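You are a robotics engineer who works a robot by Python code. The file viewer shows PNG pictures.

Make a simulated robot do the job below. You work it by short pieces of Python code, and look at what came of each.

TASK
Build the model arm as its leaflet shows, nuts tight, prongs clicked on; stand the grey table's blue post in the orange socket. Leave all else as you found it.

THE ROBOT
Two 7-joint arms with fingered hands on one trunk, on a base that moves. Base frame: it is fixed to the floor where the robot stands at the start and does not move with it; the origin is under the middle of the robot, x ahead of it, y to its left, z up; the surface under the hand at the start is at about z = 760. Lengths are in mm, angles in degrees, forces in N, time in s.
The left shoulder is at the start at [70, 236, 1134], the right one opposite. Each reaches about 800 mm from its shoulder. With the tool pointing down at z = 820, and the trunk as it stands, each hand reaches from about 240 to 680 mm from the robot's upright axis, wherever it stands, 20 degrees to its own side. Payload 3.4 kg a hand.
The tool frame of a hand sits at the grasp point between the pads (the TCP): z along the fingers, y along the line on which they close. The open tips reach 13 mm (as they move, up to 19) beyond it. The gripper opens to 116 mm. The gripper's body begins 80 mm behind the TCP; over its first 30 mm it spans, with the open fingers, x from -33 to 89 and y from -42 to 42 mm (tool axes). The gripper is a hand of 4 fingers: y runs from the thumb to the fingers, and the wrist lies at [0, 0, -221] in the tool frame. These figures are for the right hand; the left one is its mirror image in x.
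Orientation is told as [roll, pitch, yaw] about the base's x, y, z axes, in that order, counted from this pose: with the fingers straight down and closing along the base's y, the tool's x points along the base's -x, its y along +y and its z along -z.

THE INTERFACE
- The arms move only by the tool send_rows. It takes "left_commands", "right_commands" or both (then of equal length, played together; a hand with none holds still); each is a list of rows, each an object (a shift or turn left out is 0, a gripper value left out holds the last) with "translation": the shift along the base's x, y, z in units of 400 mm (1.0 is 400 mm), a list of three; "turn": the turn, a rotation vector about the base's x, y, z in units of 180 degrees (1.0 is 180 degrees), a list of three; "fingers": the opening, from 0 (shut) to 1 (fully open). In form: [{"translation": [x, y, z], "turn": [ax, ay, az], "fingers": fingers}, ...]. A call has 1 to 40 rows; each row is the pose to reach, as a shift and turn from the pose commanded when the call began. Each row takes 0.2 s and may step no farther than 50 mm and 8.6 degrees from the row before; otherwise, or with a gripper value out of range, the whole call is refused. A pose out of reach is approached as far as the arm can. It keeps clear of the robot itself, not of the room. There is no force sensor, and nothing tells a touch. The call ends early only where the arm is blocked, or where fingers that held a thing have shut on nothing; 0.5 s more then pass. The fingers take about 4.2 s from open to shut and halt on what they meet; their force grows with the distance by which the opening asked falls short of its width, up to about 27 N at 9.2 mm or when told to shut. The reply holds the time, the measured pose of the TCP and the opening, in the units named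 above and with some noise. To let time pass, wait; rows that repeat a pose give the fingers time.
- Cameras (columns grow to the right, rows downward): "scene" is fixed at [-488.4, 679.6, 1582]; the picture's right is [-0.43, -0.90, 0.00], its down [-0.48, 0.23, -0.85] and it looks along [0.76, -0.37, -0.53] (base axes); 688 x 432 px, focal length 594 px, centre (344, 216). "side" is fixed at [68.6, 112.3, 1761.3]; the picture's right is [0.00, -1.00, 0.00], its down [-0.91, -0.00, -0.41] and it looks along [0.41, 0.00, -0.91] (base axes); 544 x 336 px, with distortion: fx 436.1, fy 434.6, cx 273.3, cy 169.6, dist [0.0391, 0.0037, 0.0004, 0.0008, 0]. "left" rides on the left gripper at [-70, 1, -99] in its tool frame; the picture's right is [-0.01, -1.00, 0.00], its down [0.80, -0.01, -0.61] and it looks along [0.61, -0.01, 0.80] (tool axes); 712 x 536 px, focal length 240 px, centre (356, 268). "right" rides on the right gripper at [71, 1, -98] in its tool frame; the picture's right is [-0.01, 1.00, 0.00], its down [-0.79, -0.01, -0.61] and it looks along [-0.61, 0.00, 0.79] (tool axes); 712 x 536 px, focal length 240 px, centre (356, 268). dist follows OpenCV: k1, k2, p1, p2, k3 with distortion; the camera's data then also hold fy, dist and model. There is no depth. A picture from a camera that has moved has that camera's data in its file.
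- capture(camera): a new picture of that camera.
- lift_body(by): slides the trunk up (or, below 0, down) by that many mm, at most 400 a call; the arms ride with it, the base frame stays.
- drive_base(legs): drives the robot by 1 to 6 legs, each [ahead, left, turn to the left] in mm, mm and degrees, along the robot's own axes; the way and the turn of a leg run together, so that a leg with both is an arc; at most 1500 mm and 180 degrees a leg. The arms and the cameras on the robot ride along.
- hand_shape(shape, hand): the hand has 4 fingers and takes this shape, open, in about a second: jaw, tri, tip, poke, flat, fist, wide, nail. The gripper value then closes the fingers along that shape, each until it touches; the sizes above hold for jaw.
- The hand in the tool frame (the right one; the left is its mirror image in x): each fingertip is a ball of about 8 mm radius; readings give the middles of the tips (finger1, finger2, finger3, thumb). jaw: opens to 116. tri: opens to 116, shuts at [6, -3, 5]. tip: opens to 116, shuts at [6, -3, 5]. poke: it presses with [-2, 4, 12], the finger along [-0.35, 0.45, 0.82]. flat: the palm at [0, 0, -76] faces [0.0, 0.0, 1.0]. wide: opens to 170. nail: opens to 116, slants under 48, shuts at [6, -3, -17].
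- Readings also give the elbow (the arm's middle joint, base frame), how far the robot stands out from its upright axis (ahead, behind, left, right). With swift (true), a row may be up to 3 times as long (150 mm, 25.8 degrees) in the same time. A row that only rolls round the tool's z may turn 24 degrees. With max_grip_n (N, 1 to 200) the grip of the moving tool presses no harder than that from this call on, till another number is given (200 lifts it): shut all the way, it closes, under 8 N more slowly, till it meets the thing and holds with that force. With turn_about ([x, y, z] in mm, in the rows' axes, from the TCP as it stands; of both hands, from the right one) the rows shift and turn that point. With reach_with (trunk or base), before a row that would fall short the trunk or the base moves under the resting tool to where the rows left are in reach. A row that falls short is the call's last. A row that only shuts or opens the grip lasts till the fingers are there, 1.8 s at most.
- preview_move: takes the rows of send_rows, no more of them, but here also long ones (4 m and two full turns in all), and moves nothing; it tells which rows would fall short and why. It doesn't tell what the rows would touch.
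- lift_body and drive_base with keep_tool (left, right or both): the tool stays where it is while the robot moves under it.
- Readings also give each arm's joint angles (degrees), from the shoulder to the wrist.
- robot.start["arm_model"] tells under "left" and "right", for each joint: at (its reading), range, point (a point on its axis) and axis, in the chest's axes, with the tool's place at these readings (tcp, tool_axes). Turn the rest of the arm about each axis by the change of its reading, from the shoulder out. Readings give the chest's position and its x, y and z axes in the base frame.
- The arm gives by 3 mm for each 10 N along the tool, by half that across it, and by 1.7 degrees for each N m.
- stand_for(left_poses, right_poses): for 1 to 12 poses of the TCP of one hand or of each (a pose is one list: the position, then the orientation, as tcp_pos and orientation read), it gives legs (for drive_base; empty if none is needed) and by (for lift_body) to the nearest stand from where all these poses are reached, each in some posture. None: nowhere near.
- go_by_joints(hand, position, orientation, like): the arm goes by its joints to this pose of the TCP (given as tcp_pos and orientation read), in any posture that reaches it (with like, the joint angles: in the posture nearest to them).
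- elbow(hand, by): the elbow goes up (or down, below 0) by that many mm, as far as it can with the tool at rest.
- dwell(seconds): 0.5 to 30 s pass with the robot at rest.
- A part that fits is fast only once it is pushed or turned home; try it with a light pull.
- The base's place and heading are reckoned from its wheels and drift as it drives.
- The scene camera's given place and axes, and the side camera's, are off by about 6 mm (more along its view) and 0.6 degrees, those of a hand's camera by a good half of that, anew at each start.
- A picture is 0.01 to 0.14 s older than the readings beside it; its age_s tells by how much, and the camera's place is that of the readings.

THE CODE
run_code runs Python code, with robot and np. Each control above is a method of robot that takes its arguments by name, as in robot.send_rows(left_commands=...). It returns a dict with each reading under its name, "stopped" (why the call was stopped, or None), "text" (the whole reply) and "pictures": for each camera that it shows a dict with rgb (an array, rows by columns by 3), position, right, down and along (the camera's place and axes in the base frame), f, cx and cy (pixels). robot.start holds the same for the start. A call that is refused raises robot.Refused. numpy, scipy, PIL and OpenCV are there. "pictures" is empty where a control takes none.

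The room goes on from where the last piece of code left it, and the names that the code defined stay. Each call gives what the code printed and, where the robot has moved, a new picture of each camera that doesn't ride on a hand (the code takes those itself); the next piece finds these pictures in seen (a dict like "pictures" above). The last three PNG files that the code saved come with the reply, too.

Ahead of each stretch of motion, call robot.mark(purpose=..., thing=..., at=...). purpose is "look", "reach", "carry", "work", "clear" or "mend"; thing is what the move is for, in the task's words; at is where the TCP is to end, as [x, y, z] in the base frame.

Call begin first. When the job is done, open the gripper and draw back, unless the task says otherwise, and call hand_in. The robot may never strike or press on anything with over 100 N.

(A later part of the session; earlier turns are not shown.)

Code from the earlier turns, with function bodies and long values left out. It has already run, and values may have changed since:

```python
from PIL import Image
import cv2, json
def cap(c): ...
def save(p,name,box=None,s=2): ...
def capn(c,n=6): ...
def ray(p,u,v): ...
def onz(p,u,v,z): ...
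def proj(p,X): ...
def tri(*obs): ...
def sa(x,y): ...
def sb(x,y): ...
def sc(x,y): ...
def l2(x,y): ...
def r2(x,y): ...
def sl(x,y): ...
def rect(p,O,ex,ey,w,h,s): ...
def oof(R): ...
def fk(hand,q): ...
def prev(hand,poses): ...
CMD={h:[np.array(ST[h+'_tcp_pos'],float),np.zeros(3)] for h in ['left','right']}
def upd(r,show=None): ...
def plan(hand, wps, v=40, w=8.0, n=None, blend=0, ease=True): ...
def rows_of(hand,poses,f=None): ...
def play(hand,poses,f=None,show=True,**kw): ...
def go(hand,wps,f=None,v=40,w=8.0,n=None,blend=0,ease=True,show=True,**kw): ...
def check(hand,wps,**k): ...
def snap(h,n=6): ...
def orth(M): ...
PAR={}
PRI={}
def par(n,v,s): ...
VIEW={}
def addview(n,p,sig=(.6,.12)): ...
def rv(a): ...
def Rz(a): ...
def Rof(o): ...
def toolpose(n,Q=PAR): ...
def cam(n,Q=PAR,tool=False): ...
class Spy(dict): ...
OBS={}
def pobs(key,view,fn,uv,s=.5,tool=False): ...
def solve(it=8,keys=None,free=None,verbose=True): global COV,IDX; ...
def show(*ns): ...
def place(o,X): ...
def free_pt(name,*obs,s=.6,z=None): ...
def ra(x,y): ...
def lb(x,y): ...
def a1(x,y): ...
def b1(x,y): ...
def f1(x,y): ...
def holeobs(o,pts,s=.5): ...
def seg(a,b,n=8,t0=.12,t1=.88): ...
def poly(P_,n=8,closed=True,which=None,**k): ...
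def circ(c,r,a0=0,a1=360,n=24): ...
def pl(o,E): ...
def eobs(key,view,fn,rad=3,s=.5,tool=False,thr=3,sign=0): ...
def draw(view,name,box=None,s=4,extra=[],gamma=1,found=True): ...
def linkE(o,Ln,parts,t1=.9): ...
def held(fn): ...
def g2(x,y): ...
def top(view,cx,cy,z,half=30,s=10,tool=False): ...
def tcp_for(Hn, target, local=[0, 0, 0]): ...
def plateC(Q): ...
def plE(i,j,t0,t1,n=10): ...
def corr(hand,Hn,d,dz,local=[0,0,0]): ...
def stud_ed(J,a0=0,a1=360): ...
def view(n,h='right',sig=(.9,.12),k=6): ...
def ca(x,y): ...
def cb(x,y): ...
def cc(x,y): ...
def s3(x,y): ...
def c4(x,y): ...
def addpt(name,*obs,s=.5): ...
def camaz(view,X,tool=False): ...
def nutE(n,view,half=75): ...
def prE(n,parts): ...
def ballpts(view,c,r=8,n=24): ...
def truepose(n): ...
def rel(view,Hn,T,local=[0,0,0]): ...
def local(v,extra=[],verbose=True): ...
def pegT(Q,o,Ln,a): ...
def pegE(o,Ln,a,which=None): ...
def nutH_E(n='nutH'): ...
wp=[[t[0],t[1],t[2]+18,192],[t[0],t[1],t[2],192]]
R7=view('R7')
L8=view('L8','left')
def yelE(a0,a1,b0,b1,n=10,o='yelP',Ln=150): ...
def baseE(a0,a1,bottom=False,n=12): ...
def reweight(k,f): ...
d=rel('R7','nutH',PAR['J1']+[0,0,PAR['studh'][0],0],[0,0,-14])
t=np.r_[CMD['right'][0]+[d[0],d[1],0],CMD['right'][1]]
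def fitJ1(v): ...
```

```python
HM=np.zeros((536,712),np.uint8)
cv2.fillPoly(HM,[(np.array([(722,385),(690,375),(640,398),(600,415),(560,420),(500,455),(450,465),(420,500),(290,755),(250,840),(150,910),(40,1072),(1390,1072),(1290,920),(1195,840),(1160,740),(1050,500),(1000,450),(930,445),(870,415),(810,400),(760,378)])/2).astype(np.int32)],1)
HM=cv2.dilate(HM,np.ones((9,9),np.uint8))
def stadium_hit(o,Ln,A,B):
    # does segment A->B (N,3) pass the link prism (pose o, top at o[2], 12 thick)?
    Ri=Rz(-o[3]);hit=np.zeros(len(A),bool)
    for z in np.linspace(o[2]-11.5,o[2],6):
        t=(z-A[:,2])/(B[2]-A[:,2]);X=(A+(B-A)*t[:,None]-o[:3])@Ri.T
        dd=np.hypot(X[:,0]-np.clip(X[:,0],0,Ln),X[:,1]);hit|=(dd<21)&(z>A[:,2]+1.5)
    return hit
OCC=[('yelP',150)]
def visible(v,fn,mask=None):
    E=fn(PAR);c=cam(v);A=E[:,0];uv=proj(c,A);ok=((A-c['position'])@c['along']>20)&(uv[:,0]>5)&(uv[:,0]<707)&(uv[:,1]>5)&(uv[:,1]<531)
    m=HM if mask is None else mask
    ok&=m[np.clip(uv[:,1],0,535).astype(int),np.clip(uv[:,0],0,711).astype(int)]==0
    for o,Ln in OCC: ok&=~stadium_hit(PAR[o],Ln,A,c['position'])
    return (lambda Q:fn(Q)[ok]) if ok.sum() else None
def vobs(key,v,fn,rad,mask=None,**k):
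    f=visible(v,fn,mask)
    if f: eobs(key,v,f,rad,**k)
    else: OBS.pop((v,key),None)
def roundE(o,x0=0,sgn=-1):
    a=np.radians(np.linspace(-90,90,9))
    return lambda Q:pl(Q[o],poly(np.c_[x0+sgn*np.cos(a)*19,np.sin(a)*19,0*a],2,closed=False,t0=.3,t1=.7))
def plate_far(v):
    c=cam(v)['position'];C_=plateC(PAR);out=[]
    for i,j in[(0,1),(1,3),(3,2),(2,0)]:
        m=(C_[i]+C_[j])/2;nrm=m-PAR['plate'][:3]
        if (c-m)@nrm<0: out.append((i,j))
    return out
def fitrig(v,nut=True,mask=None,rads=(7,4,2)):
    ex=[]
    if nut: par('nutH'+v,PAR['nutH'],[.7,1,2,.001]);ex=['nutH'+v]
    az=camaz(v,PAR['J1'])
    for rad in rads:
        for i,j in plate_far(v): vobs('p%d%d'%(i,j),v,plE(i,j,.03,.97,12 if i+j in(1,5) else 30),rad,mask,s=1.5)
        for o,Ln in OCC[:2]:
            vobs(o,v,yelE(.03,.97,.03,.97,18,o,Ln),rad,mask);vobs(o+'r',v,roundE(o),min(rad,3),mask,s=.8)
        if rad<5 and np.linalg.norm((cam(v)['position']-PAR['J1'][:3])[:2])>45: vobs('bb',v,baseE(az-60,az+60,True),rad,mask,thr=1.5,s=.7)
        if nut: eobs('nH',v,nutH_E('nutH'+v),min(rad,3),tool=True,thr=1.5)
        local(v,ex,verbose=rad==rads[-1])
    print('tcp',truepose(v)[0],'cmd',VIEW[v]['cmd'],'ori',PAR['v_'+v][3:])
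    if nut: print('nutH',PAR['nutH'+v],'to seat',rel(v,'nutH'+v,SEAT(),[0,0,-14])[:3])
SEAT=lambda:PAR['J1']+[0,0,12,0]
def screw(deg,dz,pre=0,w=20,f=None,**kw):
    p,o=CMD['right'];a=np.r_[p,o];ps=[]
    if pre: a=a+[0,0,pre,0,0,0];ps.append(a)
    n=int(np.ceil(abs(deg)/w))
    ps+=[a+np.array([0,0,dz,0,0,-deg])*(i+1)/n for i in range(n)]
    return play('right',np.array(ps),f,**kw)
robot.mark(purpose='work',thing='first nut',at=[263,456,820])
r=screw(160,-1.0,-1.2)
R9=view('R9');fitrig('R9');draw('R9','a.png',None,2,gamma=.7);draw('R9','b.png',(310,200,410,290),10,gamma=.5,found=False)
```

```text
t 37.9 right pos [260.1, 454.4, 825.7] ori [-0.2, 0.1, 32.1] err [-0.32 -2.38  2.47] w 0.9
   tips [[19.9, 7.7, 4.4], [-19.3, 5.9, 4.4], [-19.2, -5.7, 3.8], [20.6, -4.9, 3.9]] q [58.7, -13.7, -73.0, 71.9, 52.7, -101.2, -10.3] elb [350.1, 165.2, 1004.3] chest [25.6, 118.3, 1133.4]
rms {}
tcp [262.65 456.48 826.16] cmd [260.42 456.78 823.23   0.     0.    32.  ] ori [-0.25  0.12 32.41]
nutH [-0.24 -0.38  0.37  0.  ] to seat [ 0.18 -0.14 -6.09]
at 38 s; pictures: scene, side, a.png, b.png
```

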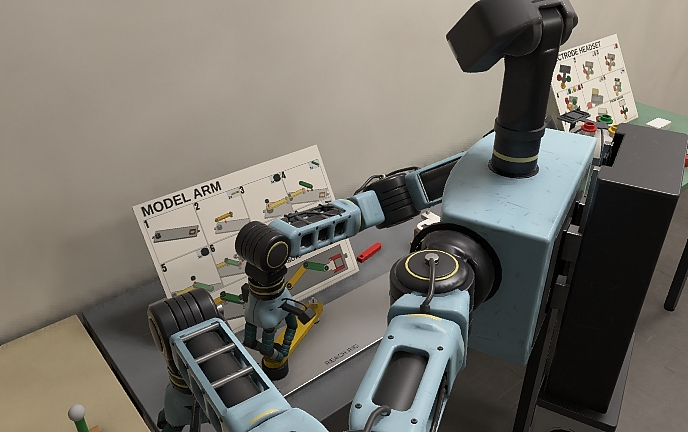

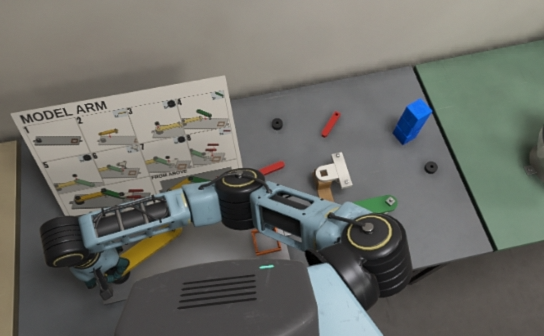

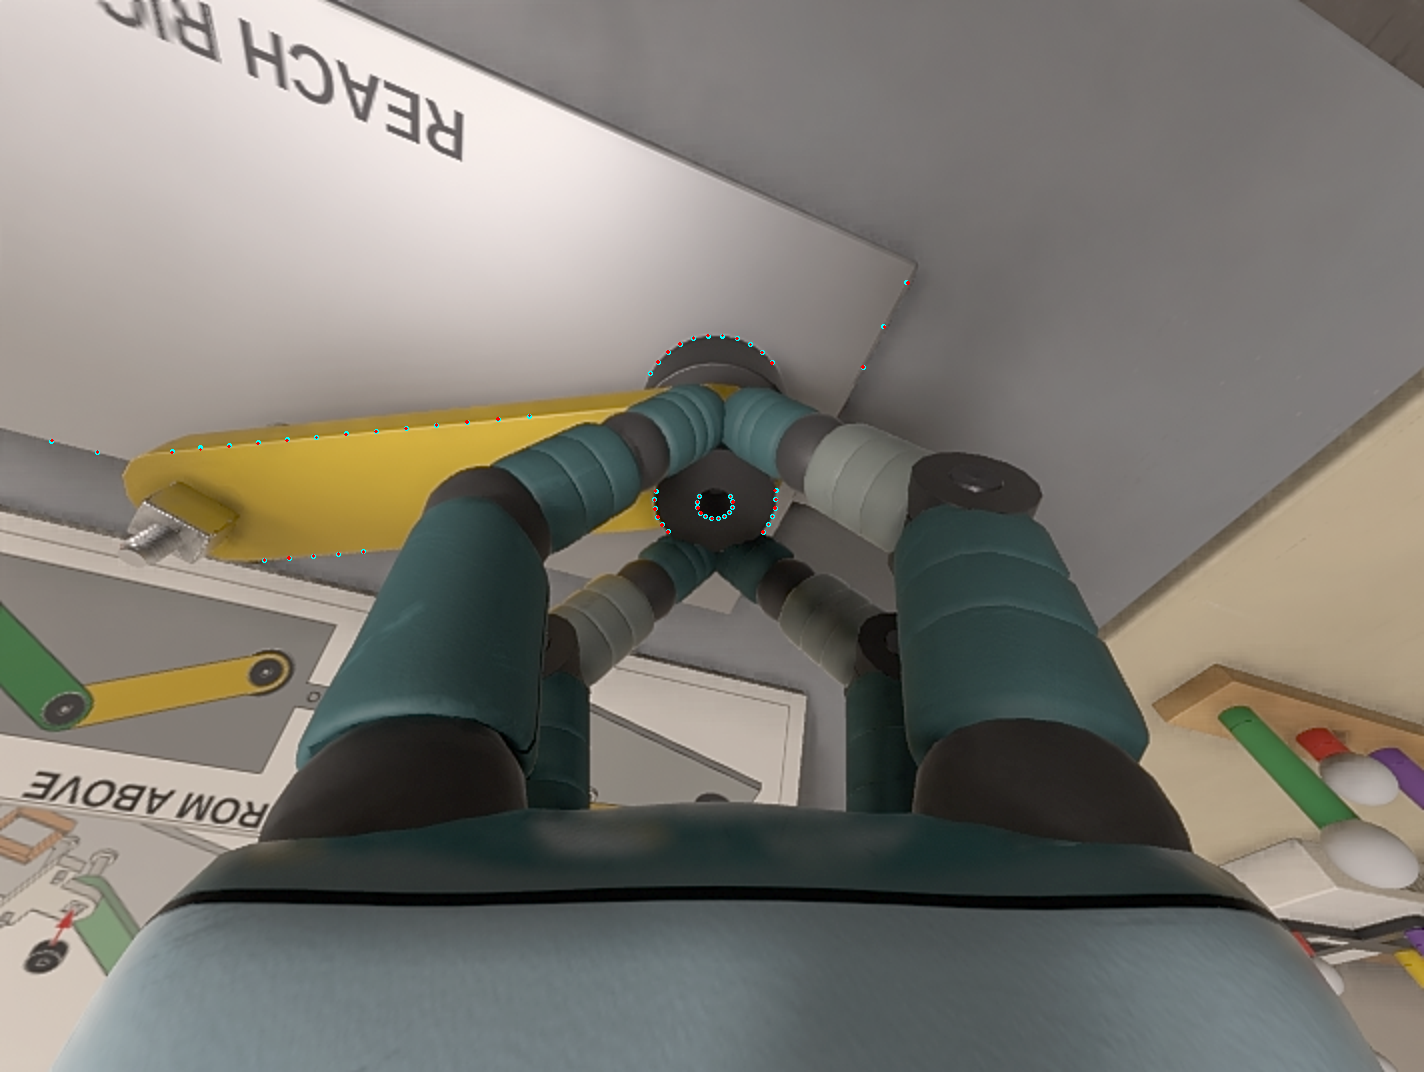

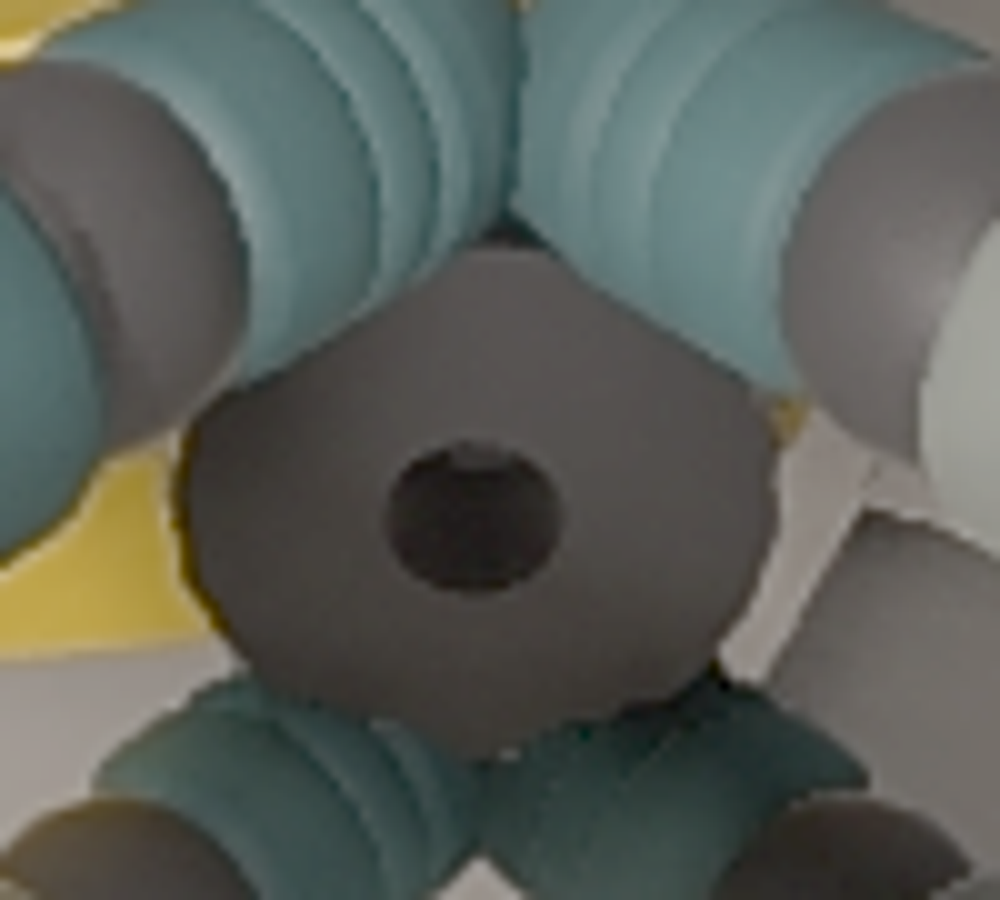

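```python
r=screw(170,-0.1,w=22)
R10=view('R10');fitrig('R10')
def strip(names,box=(330,225,386,278),s=8,g=.45):
    ims=[np.array(Image.fromarray((255*(VIEW[n]['rgb']/255.)**g).astype(np.uint8)).crop(box).resize(((box[2]-box[0])*s,(box[3]-box[1])*s),Image.BICUBIC)) for n in names]
    return Image.fromarray(np.hstack(ims))
strip(['R8','R9','R10'],(320,215,396,285),7).save('b.png');draw('R10','a.png',None,2,gamma=.7)
```

```text
t 40.0 right pos [259.4, 453.6, 824.5] ori [-0.1, -0.1, -138.1] err [-1.02 -3.18  1.37] w 0.9
   tips [[19.9, 7.7, 4.4], [-19.3, 5.9, 4.4], [-19.2, -5.7, 3.8], [20.6, -4.9, 3.9]] q [56.2, -14.0, -70.7, 72.3, 49.4, -102.6, 158.6] elb [345.5, 164.8, 999.0] chest [25.5, 118.3, 1134.1]
rms {}
tcp [261.04 454.51 829.36] cmd [ 260.42  456.78  823.13    0.      0.   -138.  ] ori [   0.08    0.05 -137.84]
nutH [-0.37 -0.21  0.57  0.  ] to seat [ 1.63  0.92 -9.5 ]
at 40 s; pictures: scene, side, b.png, a.png
```

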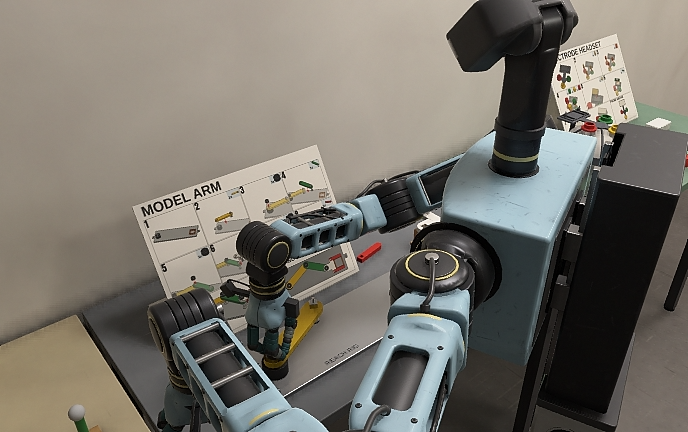

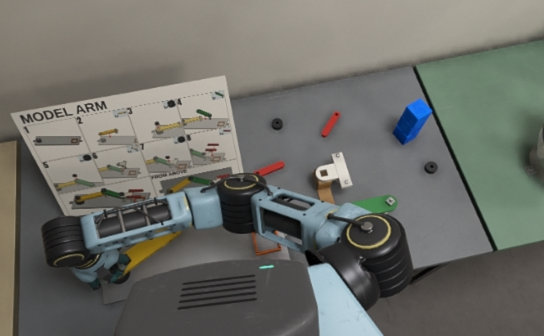

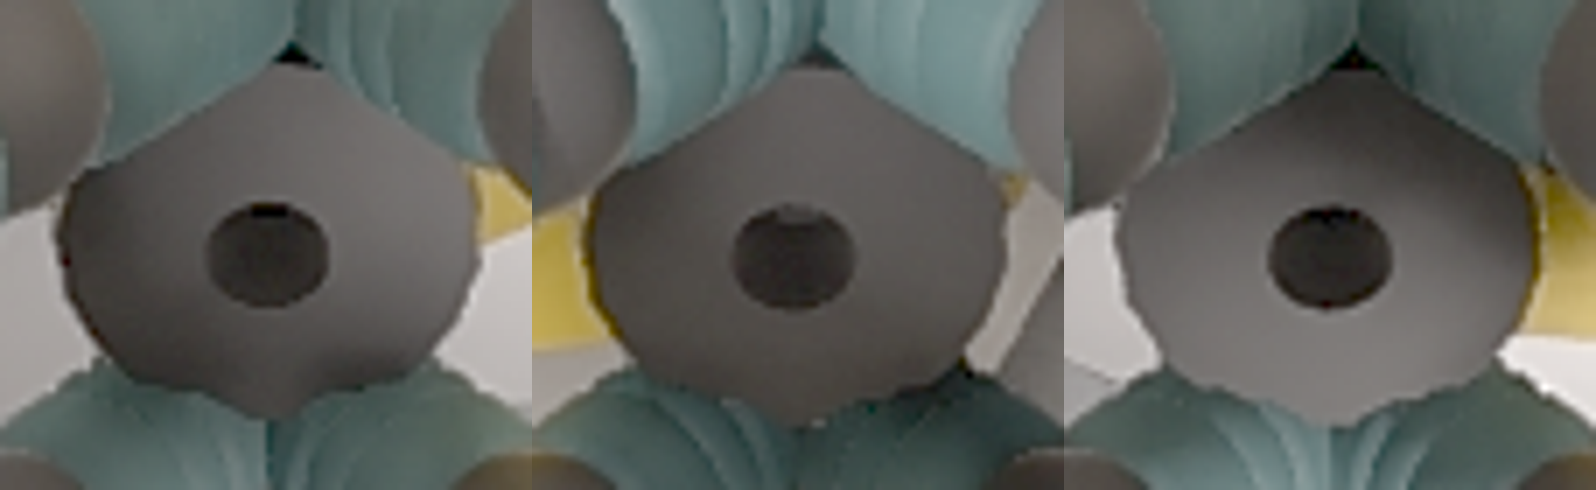

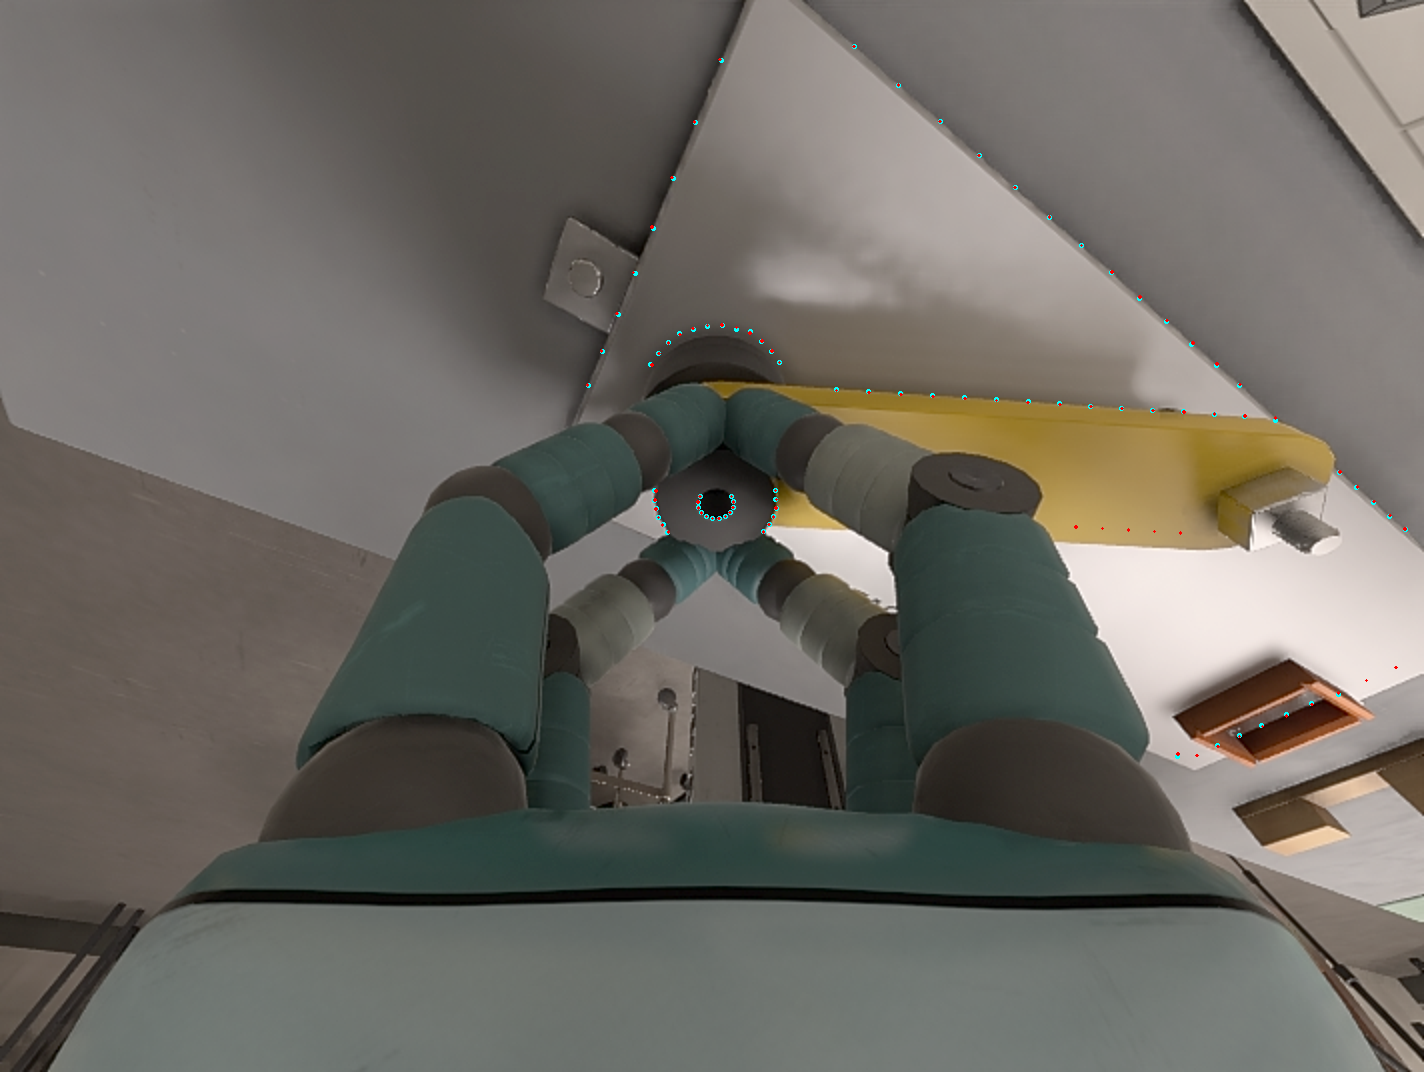

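```python
R11=view('R11');print(np.abs(R11['rgb'].astype(int)-R10['rgb']).mean())
def dropview(v):
    for k in [k for k in OBS if k[0]==v]: del OBS[k]
dropview('R10')
PRI['v_R11'][1][3:]=[.4,.4,2];PAR['v_R11'][:3]=[261.3,455,825]
addpt('screw2',(R11,586/2,279/2));pobs('ys','R11',lambda Q:place(Q['yelP'],[Q['Ly'][0],0,Q['studh'][0]]),[1324/2,544/2],1);pobs('pc','R11',lambda Q:plateC(Q)[1],[1193/2,769/2],1)
local('R11');print(PAR['v_R11'])
fitrig('R11',rads=(3,2));draw('R11','a.png',None,2,gamma=.7)
for v in('R8','R9'):
    PRI['v_'+v][1][3:]=[.4,.4,2];fitrig(v,rads=(2,2))
```

```text
1.3166462281290179
rms {}
[ 260.56  455.79  824.71    0.03    0.15 -137.63]
rms {('R11', 'screw2'): 3.0, ('R11', 'yelP'): 1.4}
tcp [262.46 455.74 824.17] cmd [ 260.42  456.78  823.13    0.      0.   -138.  ] ori [   0.06    0.11 -137.64]
nutH [-0.4  -0.21  0.61  0.  ] to seat [ 0.19 -0.35 -4.35]
rms {}
rms {}
tcp [262.52 456.02 826.  ] cmd [260.42 456.78 825.43   0.     0.   192.  ] ori [  0.54   0.25 192.02]
nutH [-0.2   0.01 -0.06  0.  ] to seat [ 0.03 -0.12 -5.5 ]
rms {}
rms {}
tcp [262.6  456.16 825.53] cmd [260.42 456.78 823.23   0.     0.    32.  ] ori [-0.03 -0.1  32.79]
nutH [-0.26 -0.38  0.37  0.  ] to seat [ 0.22  0.11 -5.47]
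at 40 s; pictures: a.png
```

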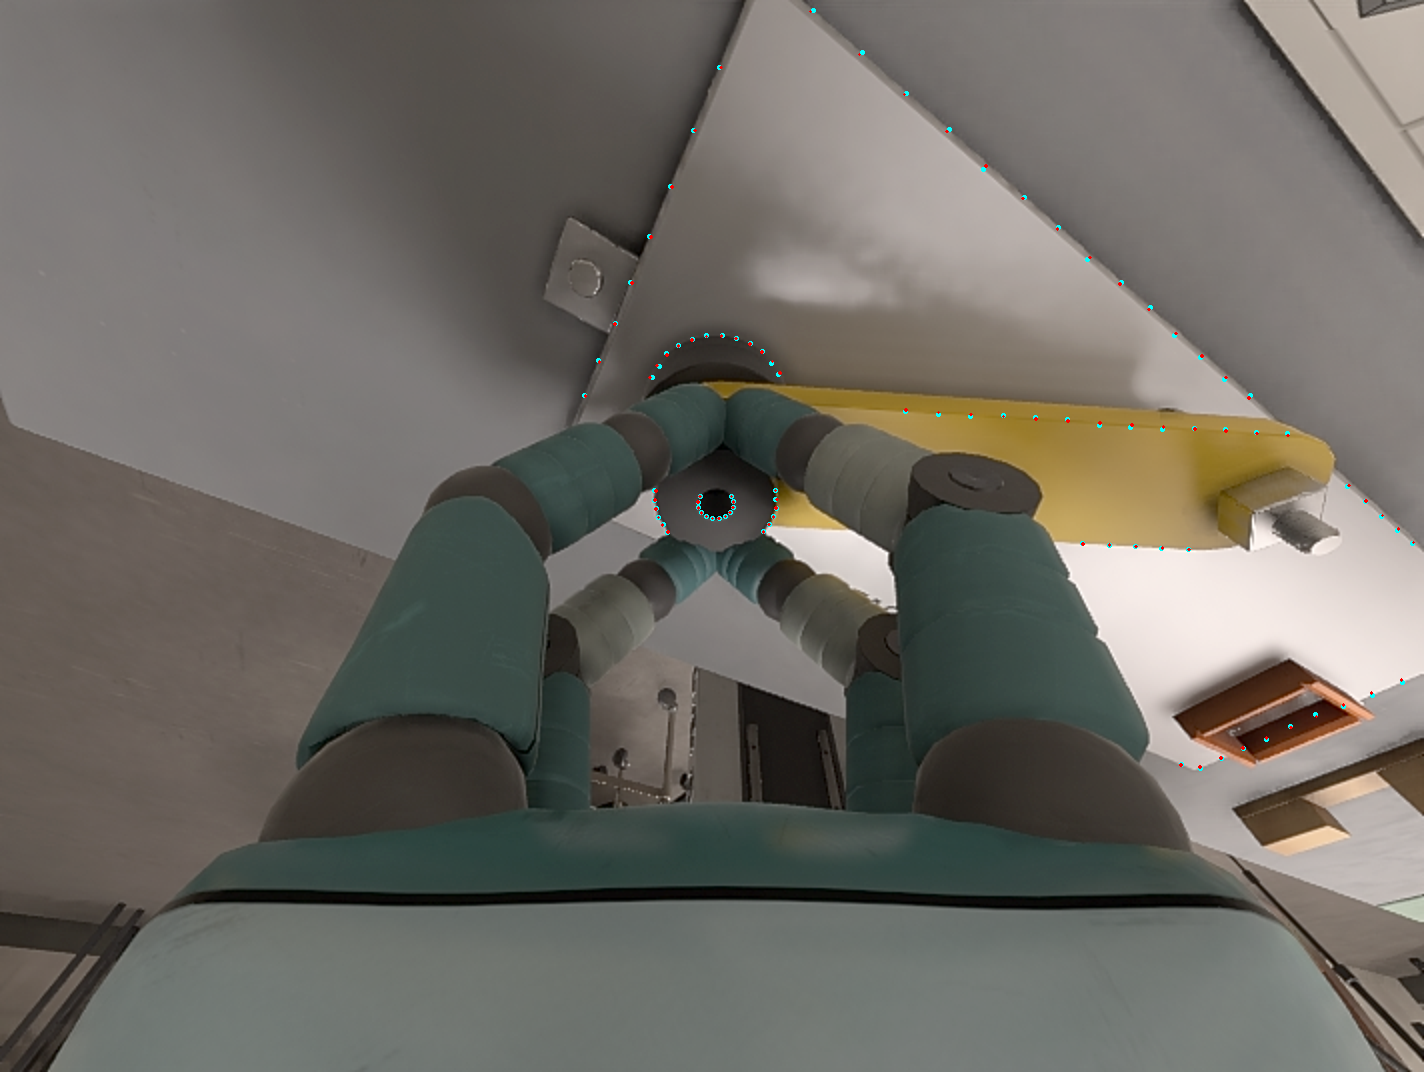

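```python
def windback(deg,dz=0,f=22,w=23.7,dxy=(0,0)):
    p,o=CMD['right'];a=np.r_[p,o];n=int(np.ceil(abs(deg)/w))
    ps=[a]+[a+np.array([dxy[0],dxy[1],dz,0,0,deg])*(i+1)/n for i in range(n)]
    return play('right',np.array(ps),f)
r=windback(330,1.0)
R12=view('R12')
HMO=np.zeros((536,712),np.uint8)
cv2.fillPoly(HMO,[(np.array([(620,378),(560,405),(480,430),(400,465),(360,510),(270,755),(250,840),(150,910),(40,1072),(1390,1072),(1290,920),(1195,840),(1180,740),(1110,500),(1050,450),(980,435),(900,405),(810,378),(715,420)])/2).astype(np.int32)],1)
HMO=cv2.dilate(HMO,np.ones((9,9),np.uint8))
def init(v,tp):
    PAR['v_'+v][:3]+=np.array(tp)-truepose(v)[0]
init('R12',[262.8,455.8,824.8]);PRI['v_R12'][1][3:]=[.2,.2,.4]
fitrig('R12',mask=HMO,rads=(4,3,2));draw('R12','a.png',(200,100,560,330),4,gamma=.6)
strip(['R8','R11','R12'],(340,235,376,268),14,.35).save('b.png')
```

```text
t 44.2 right pos [259.5, 455.8, 825.0] ori [0.2, 0.2, -167.9] err [-0.92 -0.98  0.87] w 21.5
   tips [[19.1, 19.2, 5.8], [-19.2, 18.7, 4.7], [-18.6, -18.6, 5.2], [19.0, -18.2, 5.1]] q [78.9, -11.5, -94.6, 72.0, 80.2, -84.5, -163.1] elb [379.2, 177.7, 1082.0] chest [25.7, 119.1, 1133.7]
rms {}
tcp [262.64 457.48 824.04] cmd [260.42 456.78 824.13   0.     0.   192.  ] ori [  0.29   0.34 191.96]
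nutH [-0.05  1.4   1.23  0.  ] to seat [-0.22 -0.26 -4.86]
at 44 s; pictures: scene, side, a.png, b.png
```

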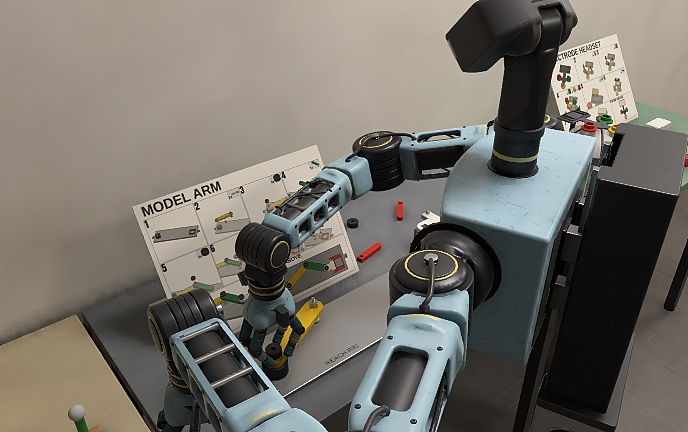

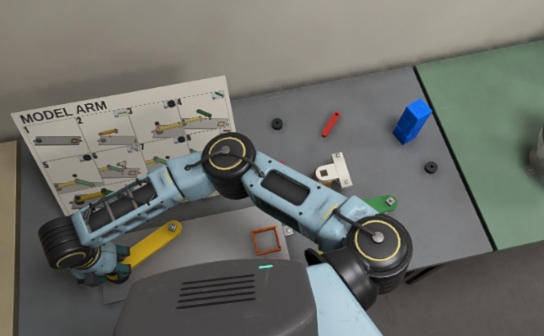

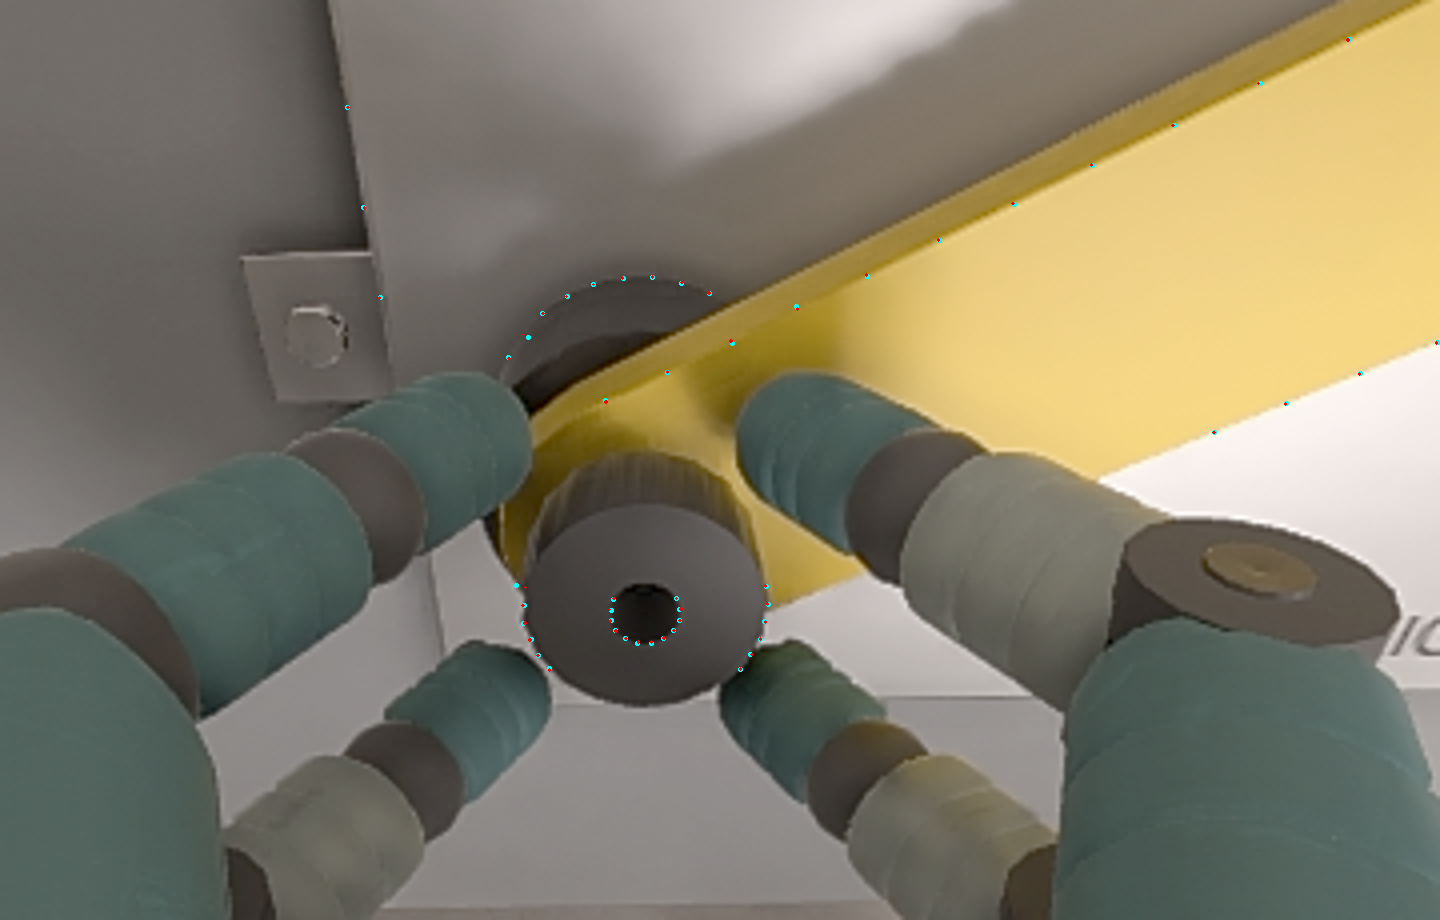

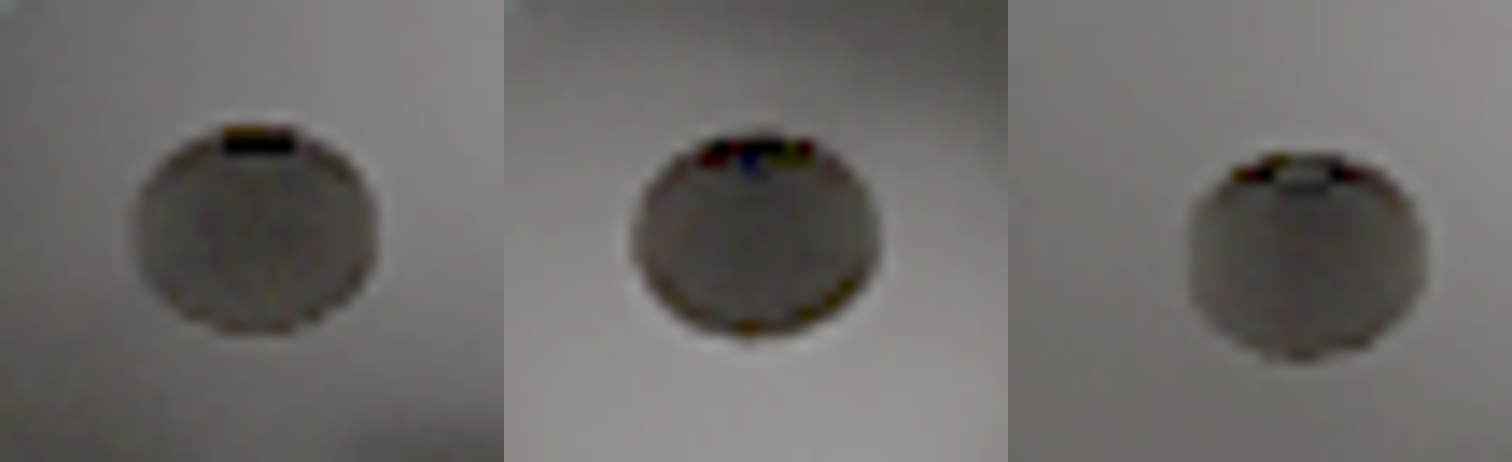

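```python
def stroke(deg,d0,dz,w=23.7,**kw):
    p,o=CMD['right'];a=np.r_[p+d0,o];n=int(np.ceil(abs(deg)/w))
    ps=([a] if np.linalg.norm(d0)>0 else [])+[a];k=len(ps)
    ps+=[a+np.array([0,0,dz,0,0,-deg])*(i+1)/n for i in range(n)]
    return play('right',np.array(ps),[None]*(k-1)+[0]*(n+1),**kw)
r=stroke(330,np.array([.3,-1.3,.8]),-1.8,max_grip_n=20)
R13=view('R13');init('R13',[262.8,455.8,823.5]);PRI['v_R13'][1][3:]=[.3,.3,1.5];fitrig('R13',rads=(3,2))
if not r['stopped']:
    r=windback(330,0.3)
    R14=view('R14');init('R14',[262.8,455.8,823.5]);PRI['v_R14'][1][3:]=[.2,.2,.4]
    fitrig('R14',mask=HMO,rads=(4,3,2));draw('R14','a.png',(200,100,560,330),4,gamma=.6)
    strip(['R12','R13','R14'],(340,235,376,268),14,.35).save('b.png')
```

```text
t 48.9 right pos [259.4, 454.6, 822.5] ori [0.0, 0.0, -137.9] err [-1.32 -0.88 -0.63] w 0.1
   tips [[18.5, 7.4, 3.8], [-19.8, 1.5, 0.7], [-19.0, -4.1, 3.2], [19.1, -3.5, 2.7]] q [55.7, -13.7, -70.6, 73.1, 48.8, -102.8, 158.6] elb [342.0, 161.6, 995.6] chest [26.0, 119.1, 1133.6]
rms {('R13', 'yelP'): 1.4}
tcp [263.4  454.53 823.39] cmd [ 260.72  455.48  823.13    0.      0.   -138.  ] ori [  -0.2     0.24 -138.02]
nutH [-0.71 -1.36  1.14  0.  ] to seat [-0.19 -0.26 -4.1 ]
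t 53.1 right pos [259.1, 453.0, 822.7] ori [0.3, 0.1, -168.0] err [-1.62 -2.48 -0.73] w 22.8
   tips [[19.3, 19.4, 5.0], [-19.7, 19.2, 4.5], [-19.6, -18.5, 5.4], [18.0, -20.0, 5.4]] q [78.2, -11.1, -94.2, 72.6, 79.3, -84.9, -162.8] elb [379.5, 172.9, 1074.5] chest [25.7, 119.1, 1134.2]
rms {}
tcp [262.54 455.29 823.61] cmd [260.72 455.48 823.43   0.     0.   192.  ] ori [  0.28   0.24 191.75]
nutH [-0.17 -0.52 -0.1   0.  ] to seat [ 0.16  0.05 -3.07]
at 53 s; pictures: scene, side, a.png, b.png
```

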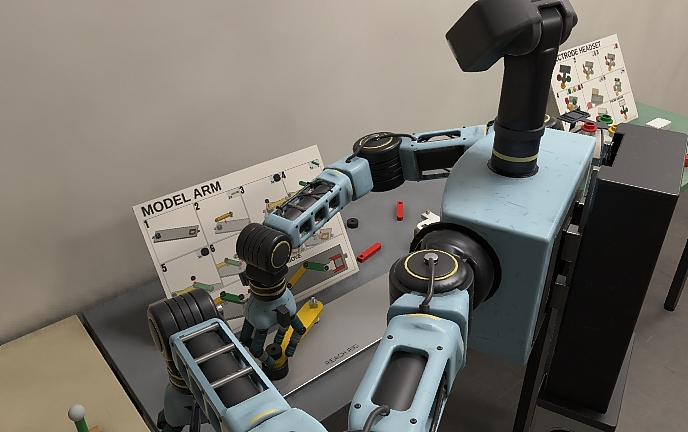

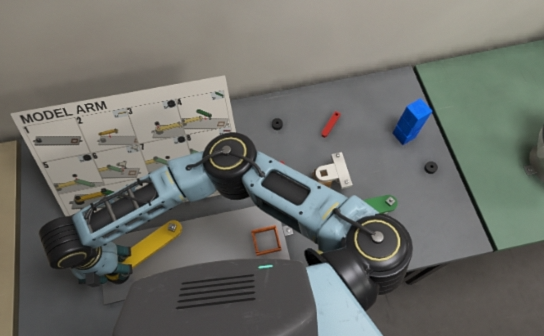

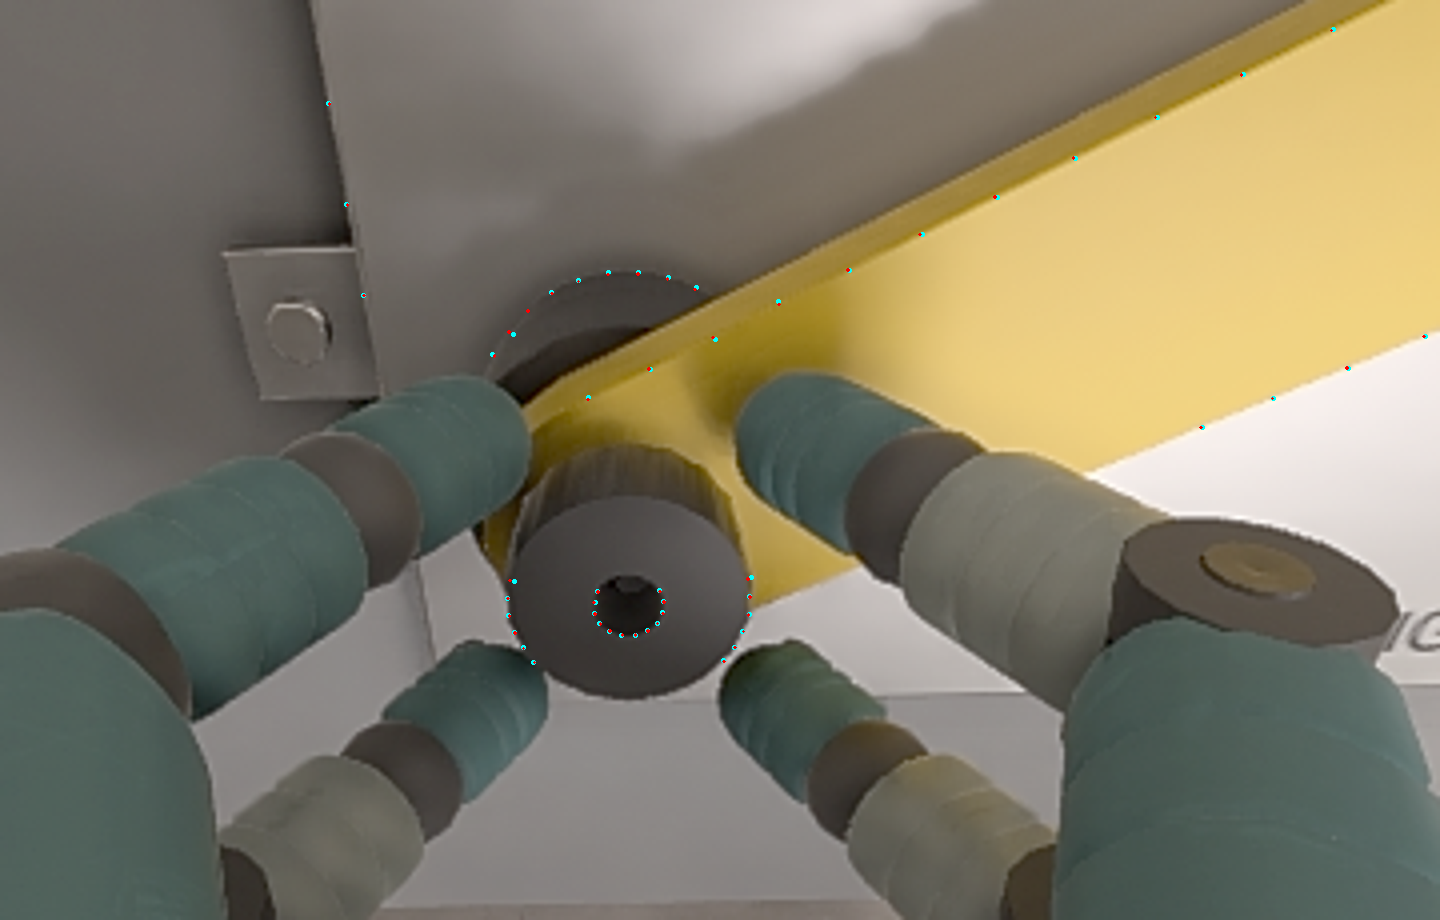

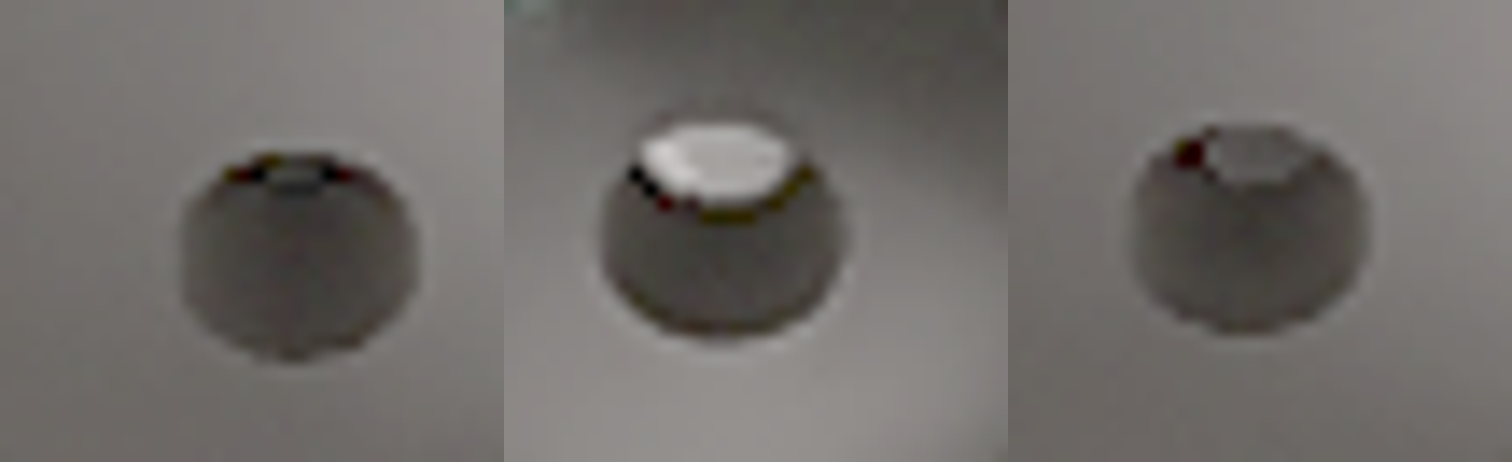

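```python
NV=[14]
def nv():
    NV[0]+=1;n='R%d'%NV[0];view(n);return n
def gap(v):
    d=rel(v,'nutH'+v,SEAT(),[0,0,-14]);a=np.radians(PAR['v_'+v][5])
    return -d[2]-(d[0]*np.cos(a)+d[1]*np.sin(a))/0.66
def measure(mask=HMO):
    v=nv();init(v,np.r_[SEAT()[:2],CMD['right'][0][2]+ZOFF]);PRI['v_'+v][1][3:]=[.25,.25,.5]
    fitrig(v,mask=mask,rads=(4,3,2));print(v,'gap',round(gap(v),2));return v
ZOFF=.2
print([round(gap(v),2) for v in('R8','R12','R14')])
vs=[]
for d0 in ([.2,.5,.2],[0,0,0]):
    r=stroke(330,np.array(d0),-1.3,max_grip_n=15)
    if r['stopped']: break
    r=windback(330,0.15)
    v=measure();vs.append(v)
strip(['R14']+vs,(320,205,396,285),7,.45).save('b.png')
```

```text
[np.float64(5.51), np.float64(4.44), np.float64(3.33)]
t 57.6 right pos [259.0, 453.7, 821.7] ori [0.2, 0.1, -138.2] err [-1.92 -2.28 -0.63] w 3.0
   tips [[19.7, 6.7, 3.3], [-19.3, 3.8, 1.4], [-19.4, -3.9, 2.9], [20.3, -5.0, 2.2]] q [56.8, -13.4, -72.0, 72.8, 50.4, -101.7, 159.5] elb [346.7, 161.3, 999.5] chest [25.1, 120.3, 1134.9]
t 61.8 right pos [261.1, 454.2, 822.7] ori [0.4, 0.2, -167.8] err [ 0.18 -1.78  0.22] w 22.5
   tips [[18.7, 18.9, 4.2], [-19.1, 19.7, 4.3], [-19.0, -19.4, 4.3], [18.9, -19.4, 4.6]] q [78.5, -11.4, -94.5, 72.1, 79.8, -84.7, -163.0] elb [381.3, 174.2, 1079.1] chest [25.2, 120.0, 1134.4]
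rms {}
tcp [263.28 455.11 822.56] cmd [260.92 455.98 822.48   0.     0.   192.  ] ori [  0.38   0.29 191.9 ]
nutH [ 0.1  -0.82  0.66  0.  ] to seat [-0.26  0.   -2.78]
R15 gap 2.4
t 66.4 right pos [259.5, 454.0, 819.2] ori [0.0, -0.2, -138.0] err [-1.42 -1.98 -1.98] w 2.7
   tips [[19.0, 7.4, 2.6], [-18.8, 5.2, 0.9], [-19.4, -5.4, 3.1], [20.2, -2.2, 1.4]] q [57.6, -13.3, -72.7, 72.3, 51.7, -101.0, 159.4] elb [348.7, 161.0, 999.1] chest [25.0, 118.9, 1132.9]
t 70.6 right pos [245.3, 448.9, 823.1] ori [0.1, -1.0, -169.8] err [-15.62  -7.08   1.77] w 34.6
   tips [[19.5, 42.4, 6.7], [-19.3, 18.7, 4.6], [-18.7, -19.1, 4.3], [19.0, -22.9, 5.3]] q [77.9, -11.0, -94.4, 73.4, 80.4, -84.3, -160.2] elb [382.4, 173.9, 1078.6] chest [19.2, 116.9, 1133.5]
rms {('R16', 'bb'): 2.0, ('R16', 'nH'): 1.4}
tcp [258.3  455.78 821.04] cmd [260.92 455.98 821.33   0.     0.   192.  ] ori [ -0.11  -0.3  191.17]
nutH [-0.36 -0.3   1.58  0.  ] to seat [ 4.3  -0.33 -2.18]
R16 gap 8.48
at 72 s; pictures: scene, side, b.png
```

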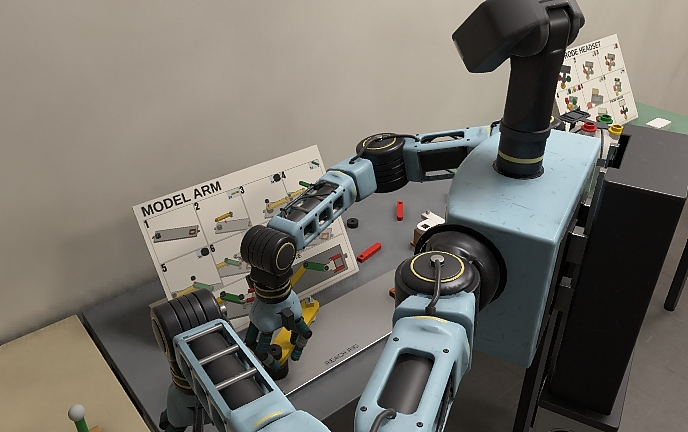

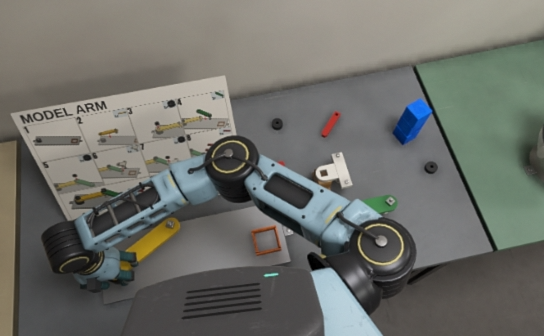

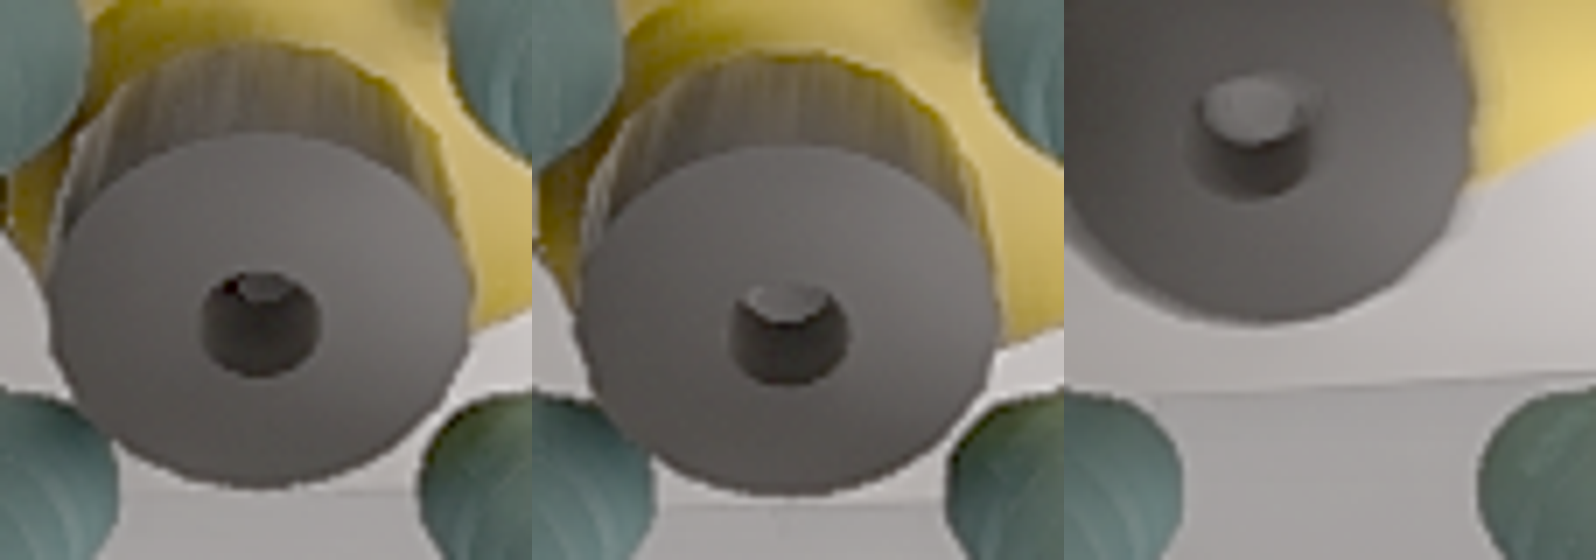

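```python
dropview('R16')
print(r['text'])
v=nv();print(VIEW[v]['position']);save(VIEW[v],'a.png',None,2)
L9=view('L9','left');print(L9['position'],L8['position'])
Image.fromarray(np.hstack([cv2.resize((255*(p['rgb'][290:420,220:360]/255.)**.6).astype(np.uint8),None,fx=6,fy=6,interpolation=cv2.INTER_CUBIC) for p in(L8,L9)])).save('b.png')
save(snap('scene'),'c.png',(220,270,360,400),8)
```

```text
t: 70.6
left_tcp_pos: [45.6, 616.6, 900.9]
left_orientation: [-0.3, 0.2, 162.0]
left_grip_width: 61.7
left_shape: jaw
left_fingertips: [[-19.6, 39.3, 3.7], [19.1, 39.4, 5.3], [19.2, -38.5, 3.3], [-18.9, -39.2, 4.9]]
left_joint angles: [86.0, 105.9, -89.0, 132.8, -91.3, 87.2, 64.3]
left_elbow: [-245.6, 544.6, 1138.4]
right_tcp_pos: [245.3, 448.9, 823.1]
right_orientation: [0.1, -1.0, -169.8]
right_grip_width: 34.6
right_shape: tri
right_fingertips: [[19.5, 42.4, 6.7], [-19.3, 18.7, 4.6], [-18.7, -19.1, 4.3], [19.0, -22.9, 5.3]]
right_joint angles: [77.9, -11.0, -94.4, 73.4, 80.4, -84.3, -160.2]
right_elbow: [382.4, 173.9, 1078.6]
right joints allow a turn about the tool's z of: [340.0, -10.0]
trunk travel left (down, up): [-641.0, 299.0]
robot x, y, heading: [24.9, 114.1, 34.7]
stands out: [465.0, 263.0, 572.0, 295.0]
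chest position: [19.2, 116.9, 1133.5]
chest axes: [[0.822, 0.5695, 0.0039], [-0.5695, 0.822, -0.0029], [-0.0049, 0.0002, 1.0]]
[317.43 460.6  919.42]
[-19.3  640.   998.82] [-15.  640.3 998. ]
at 78 s; pictures: a.png, b.png, c.png
```

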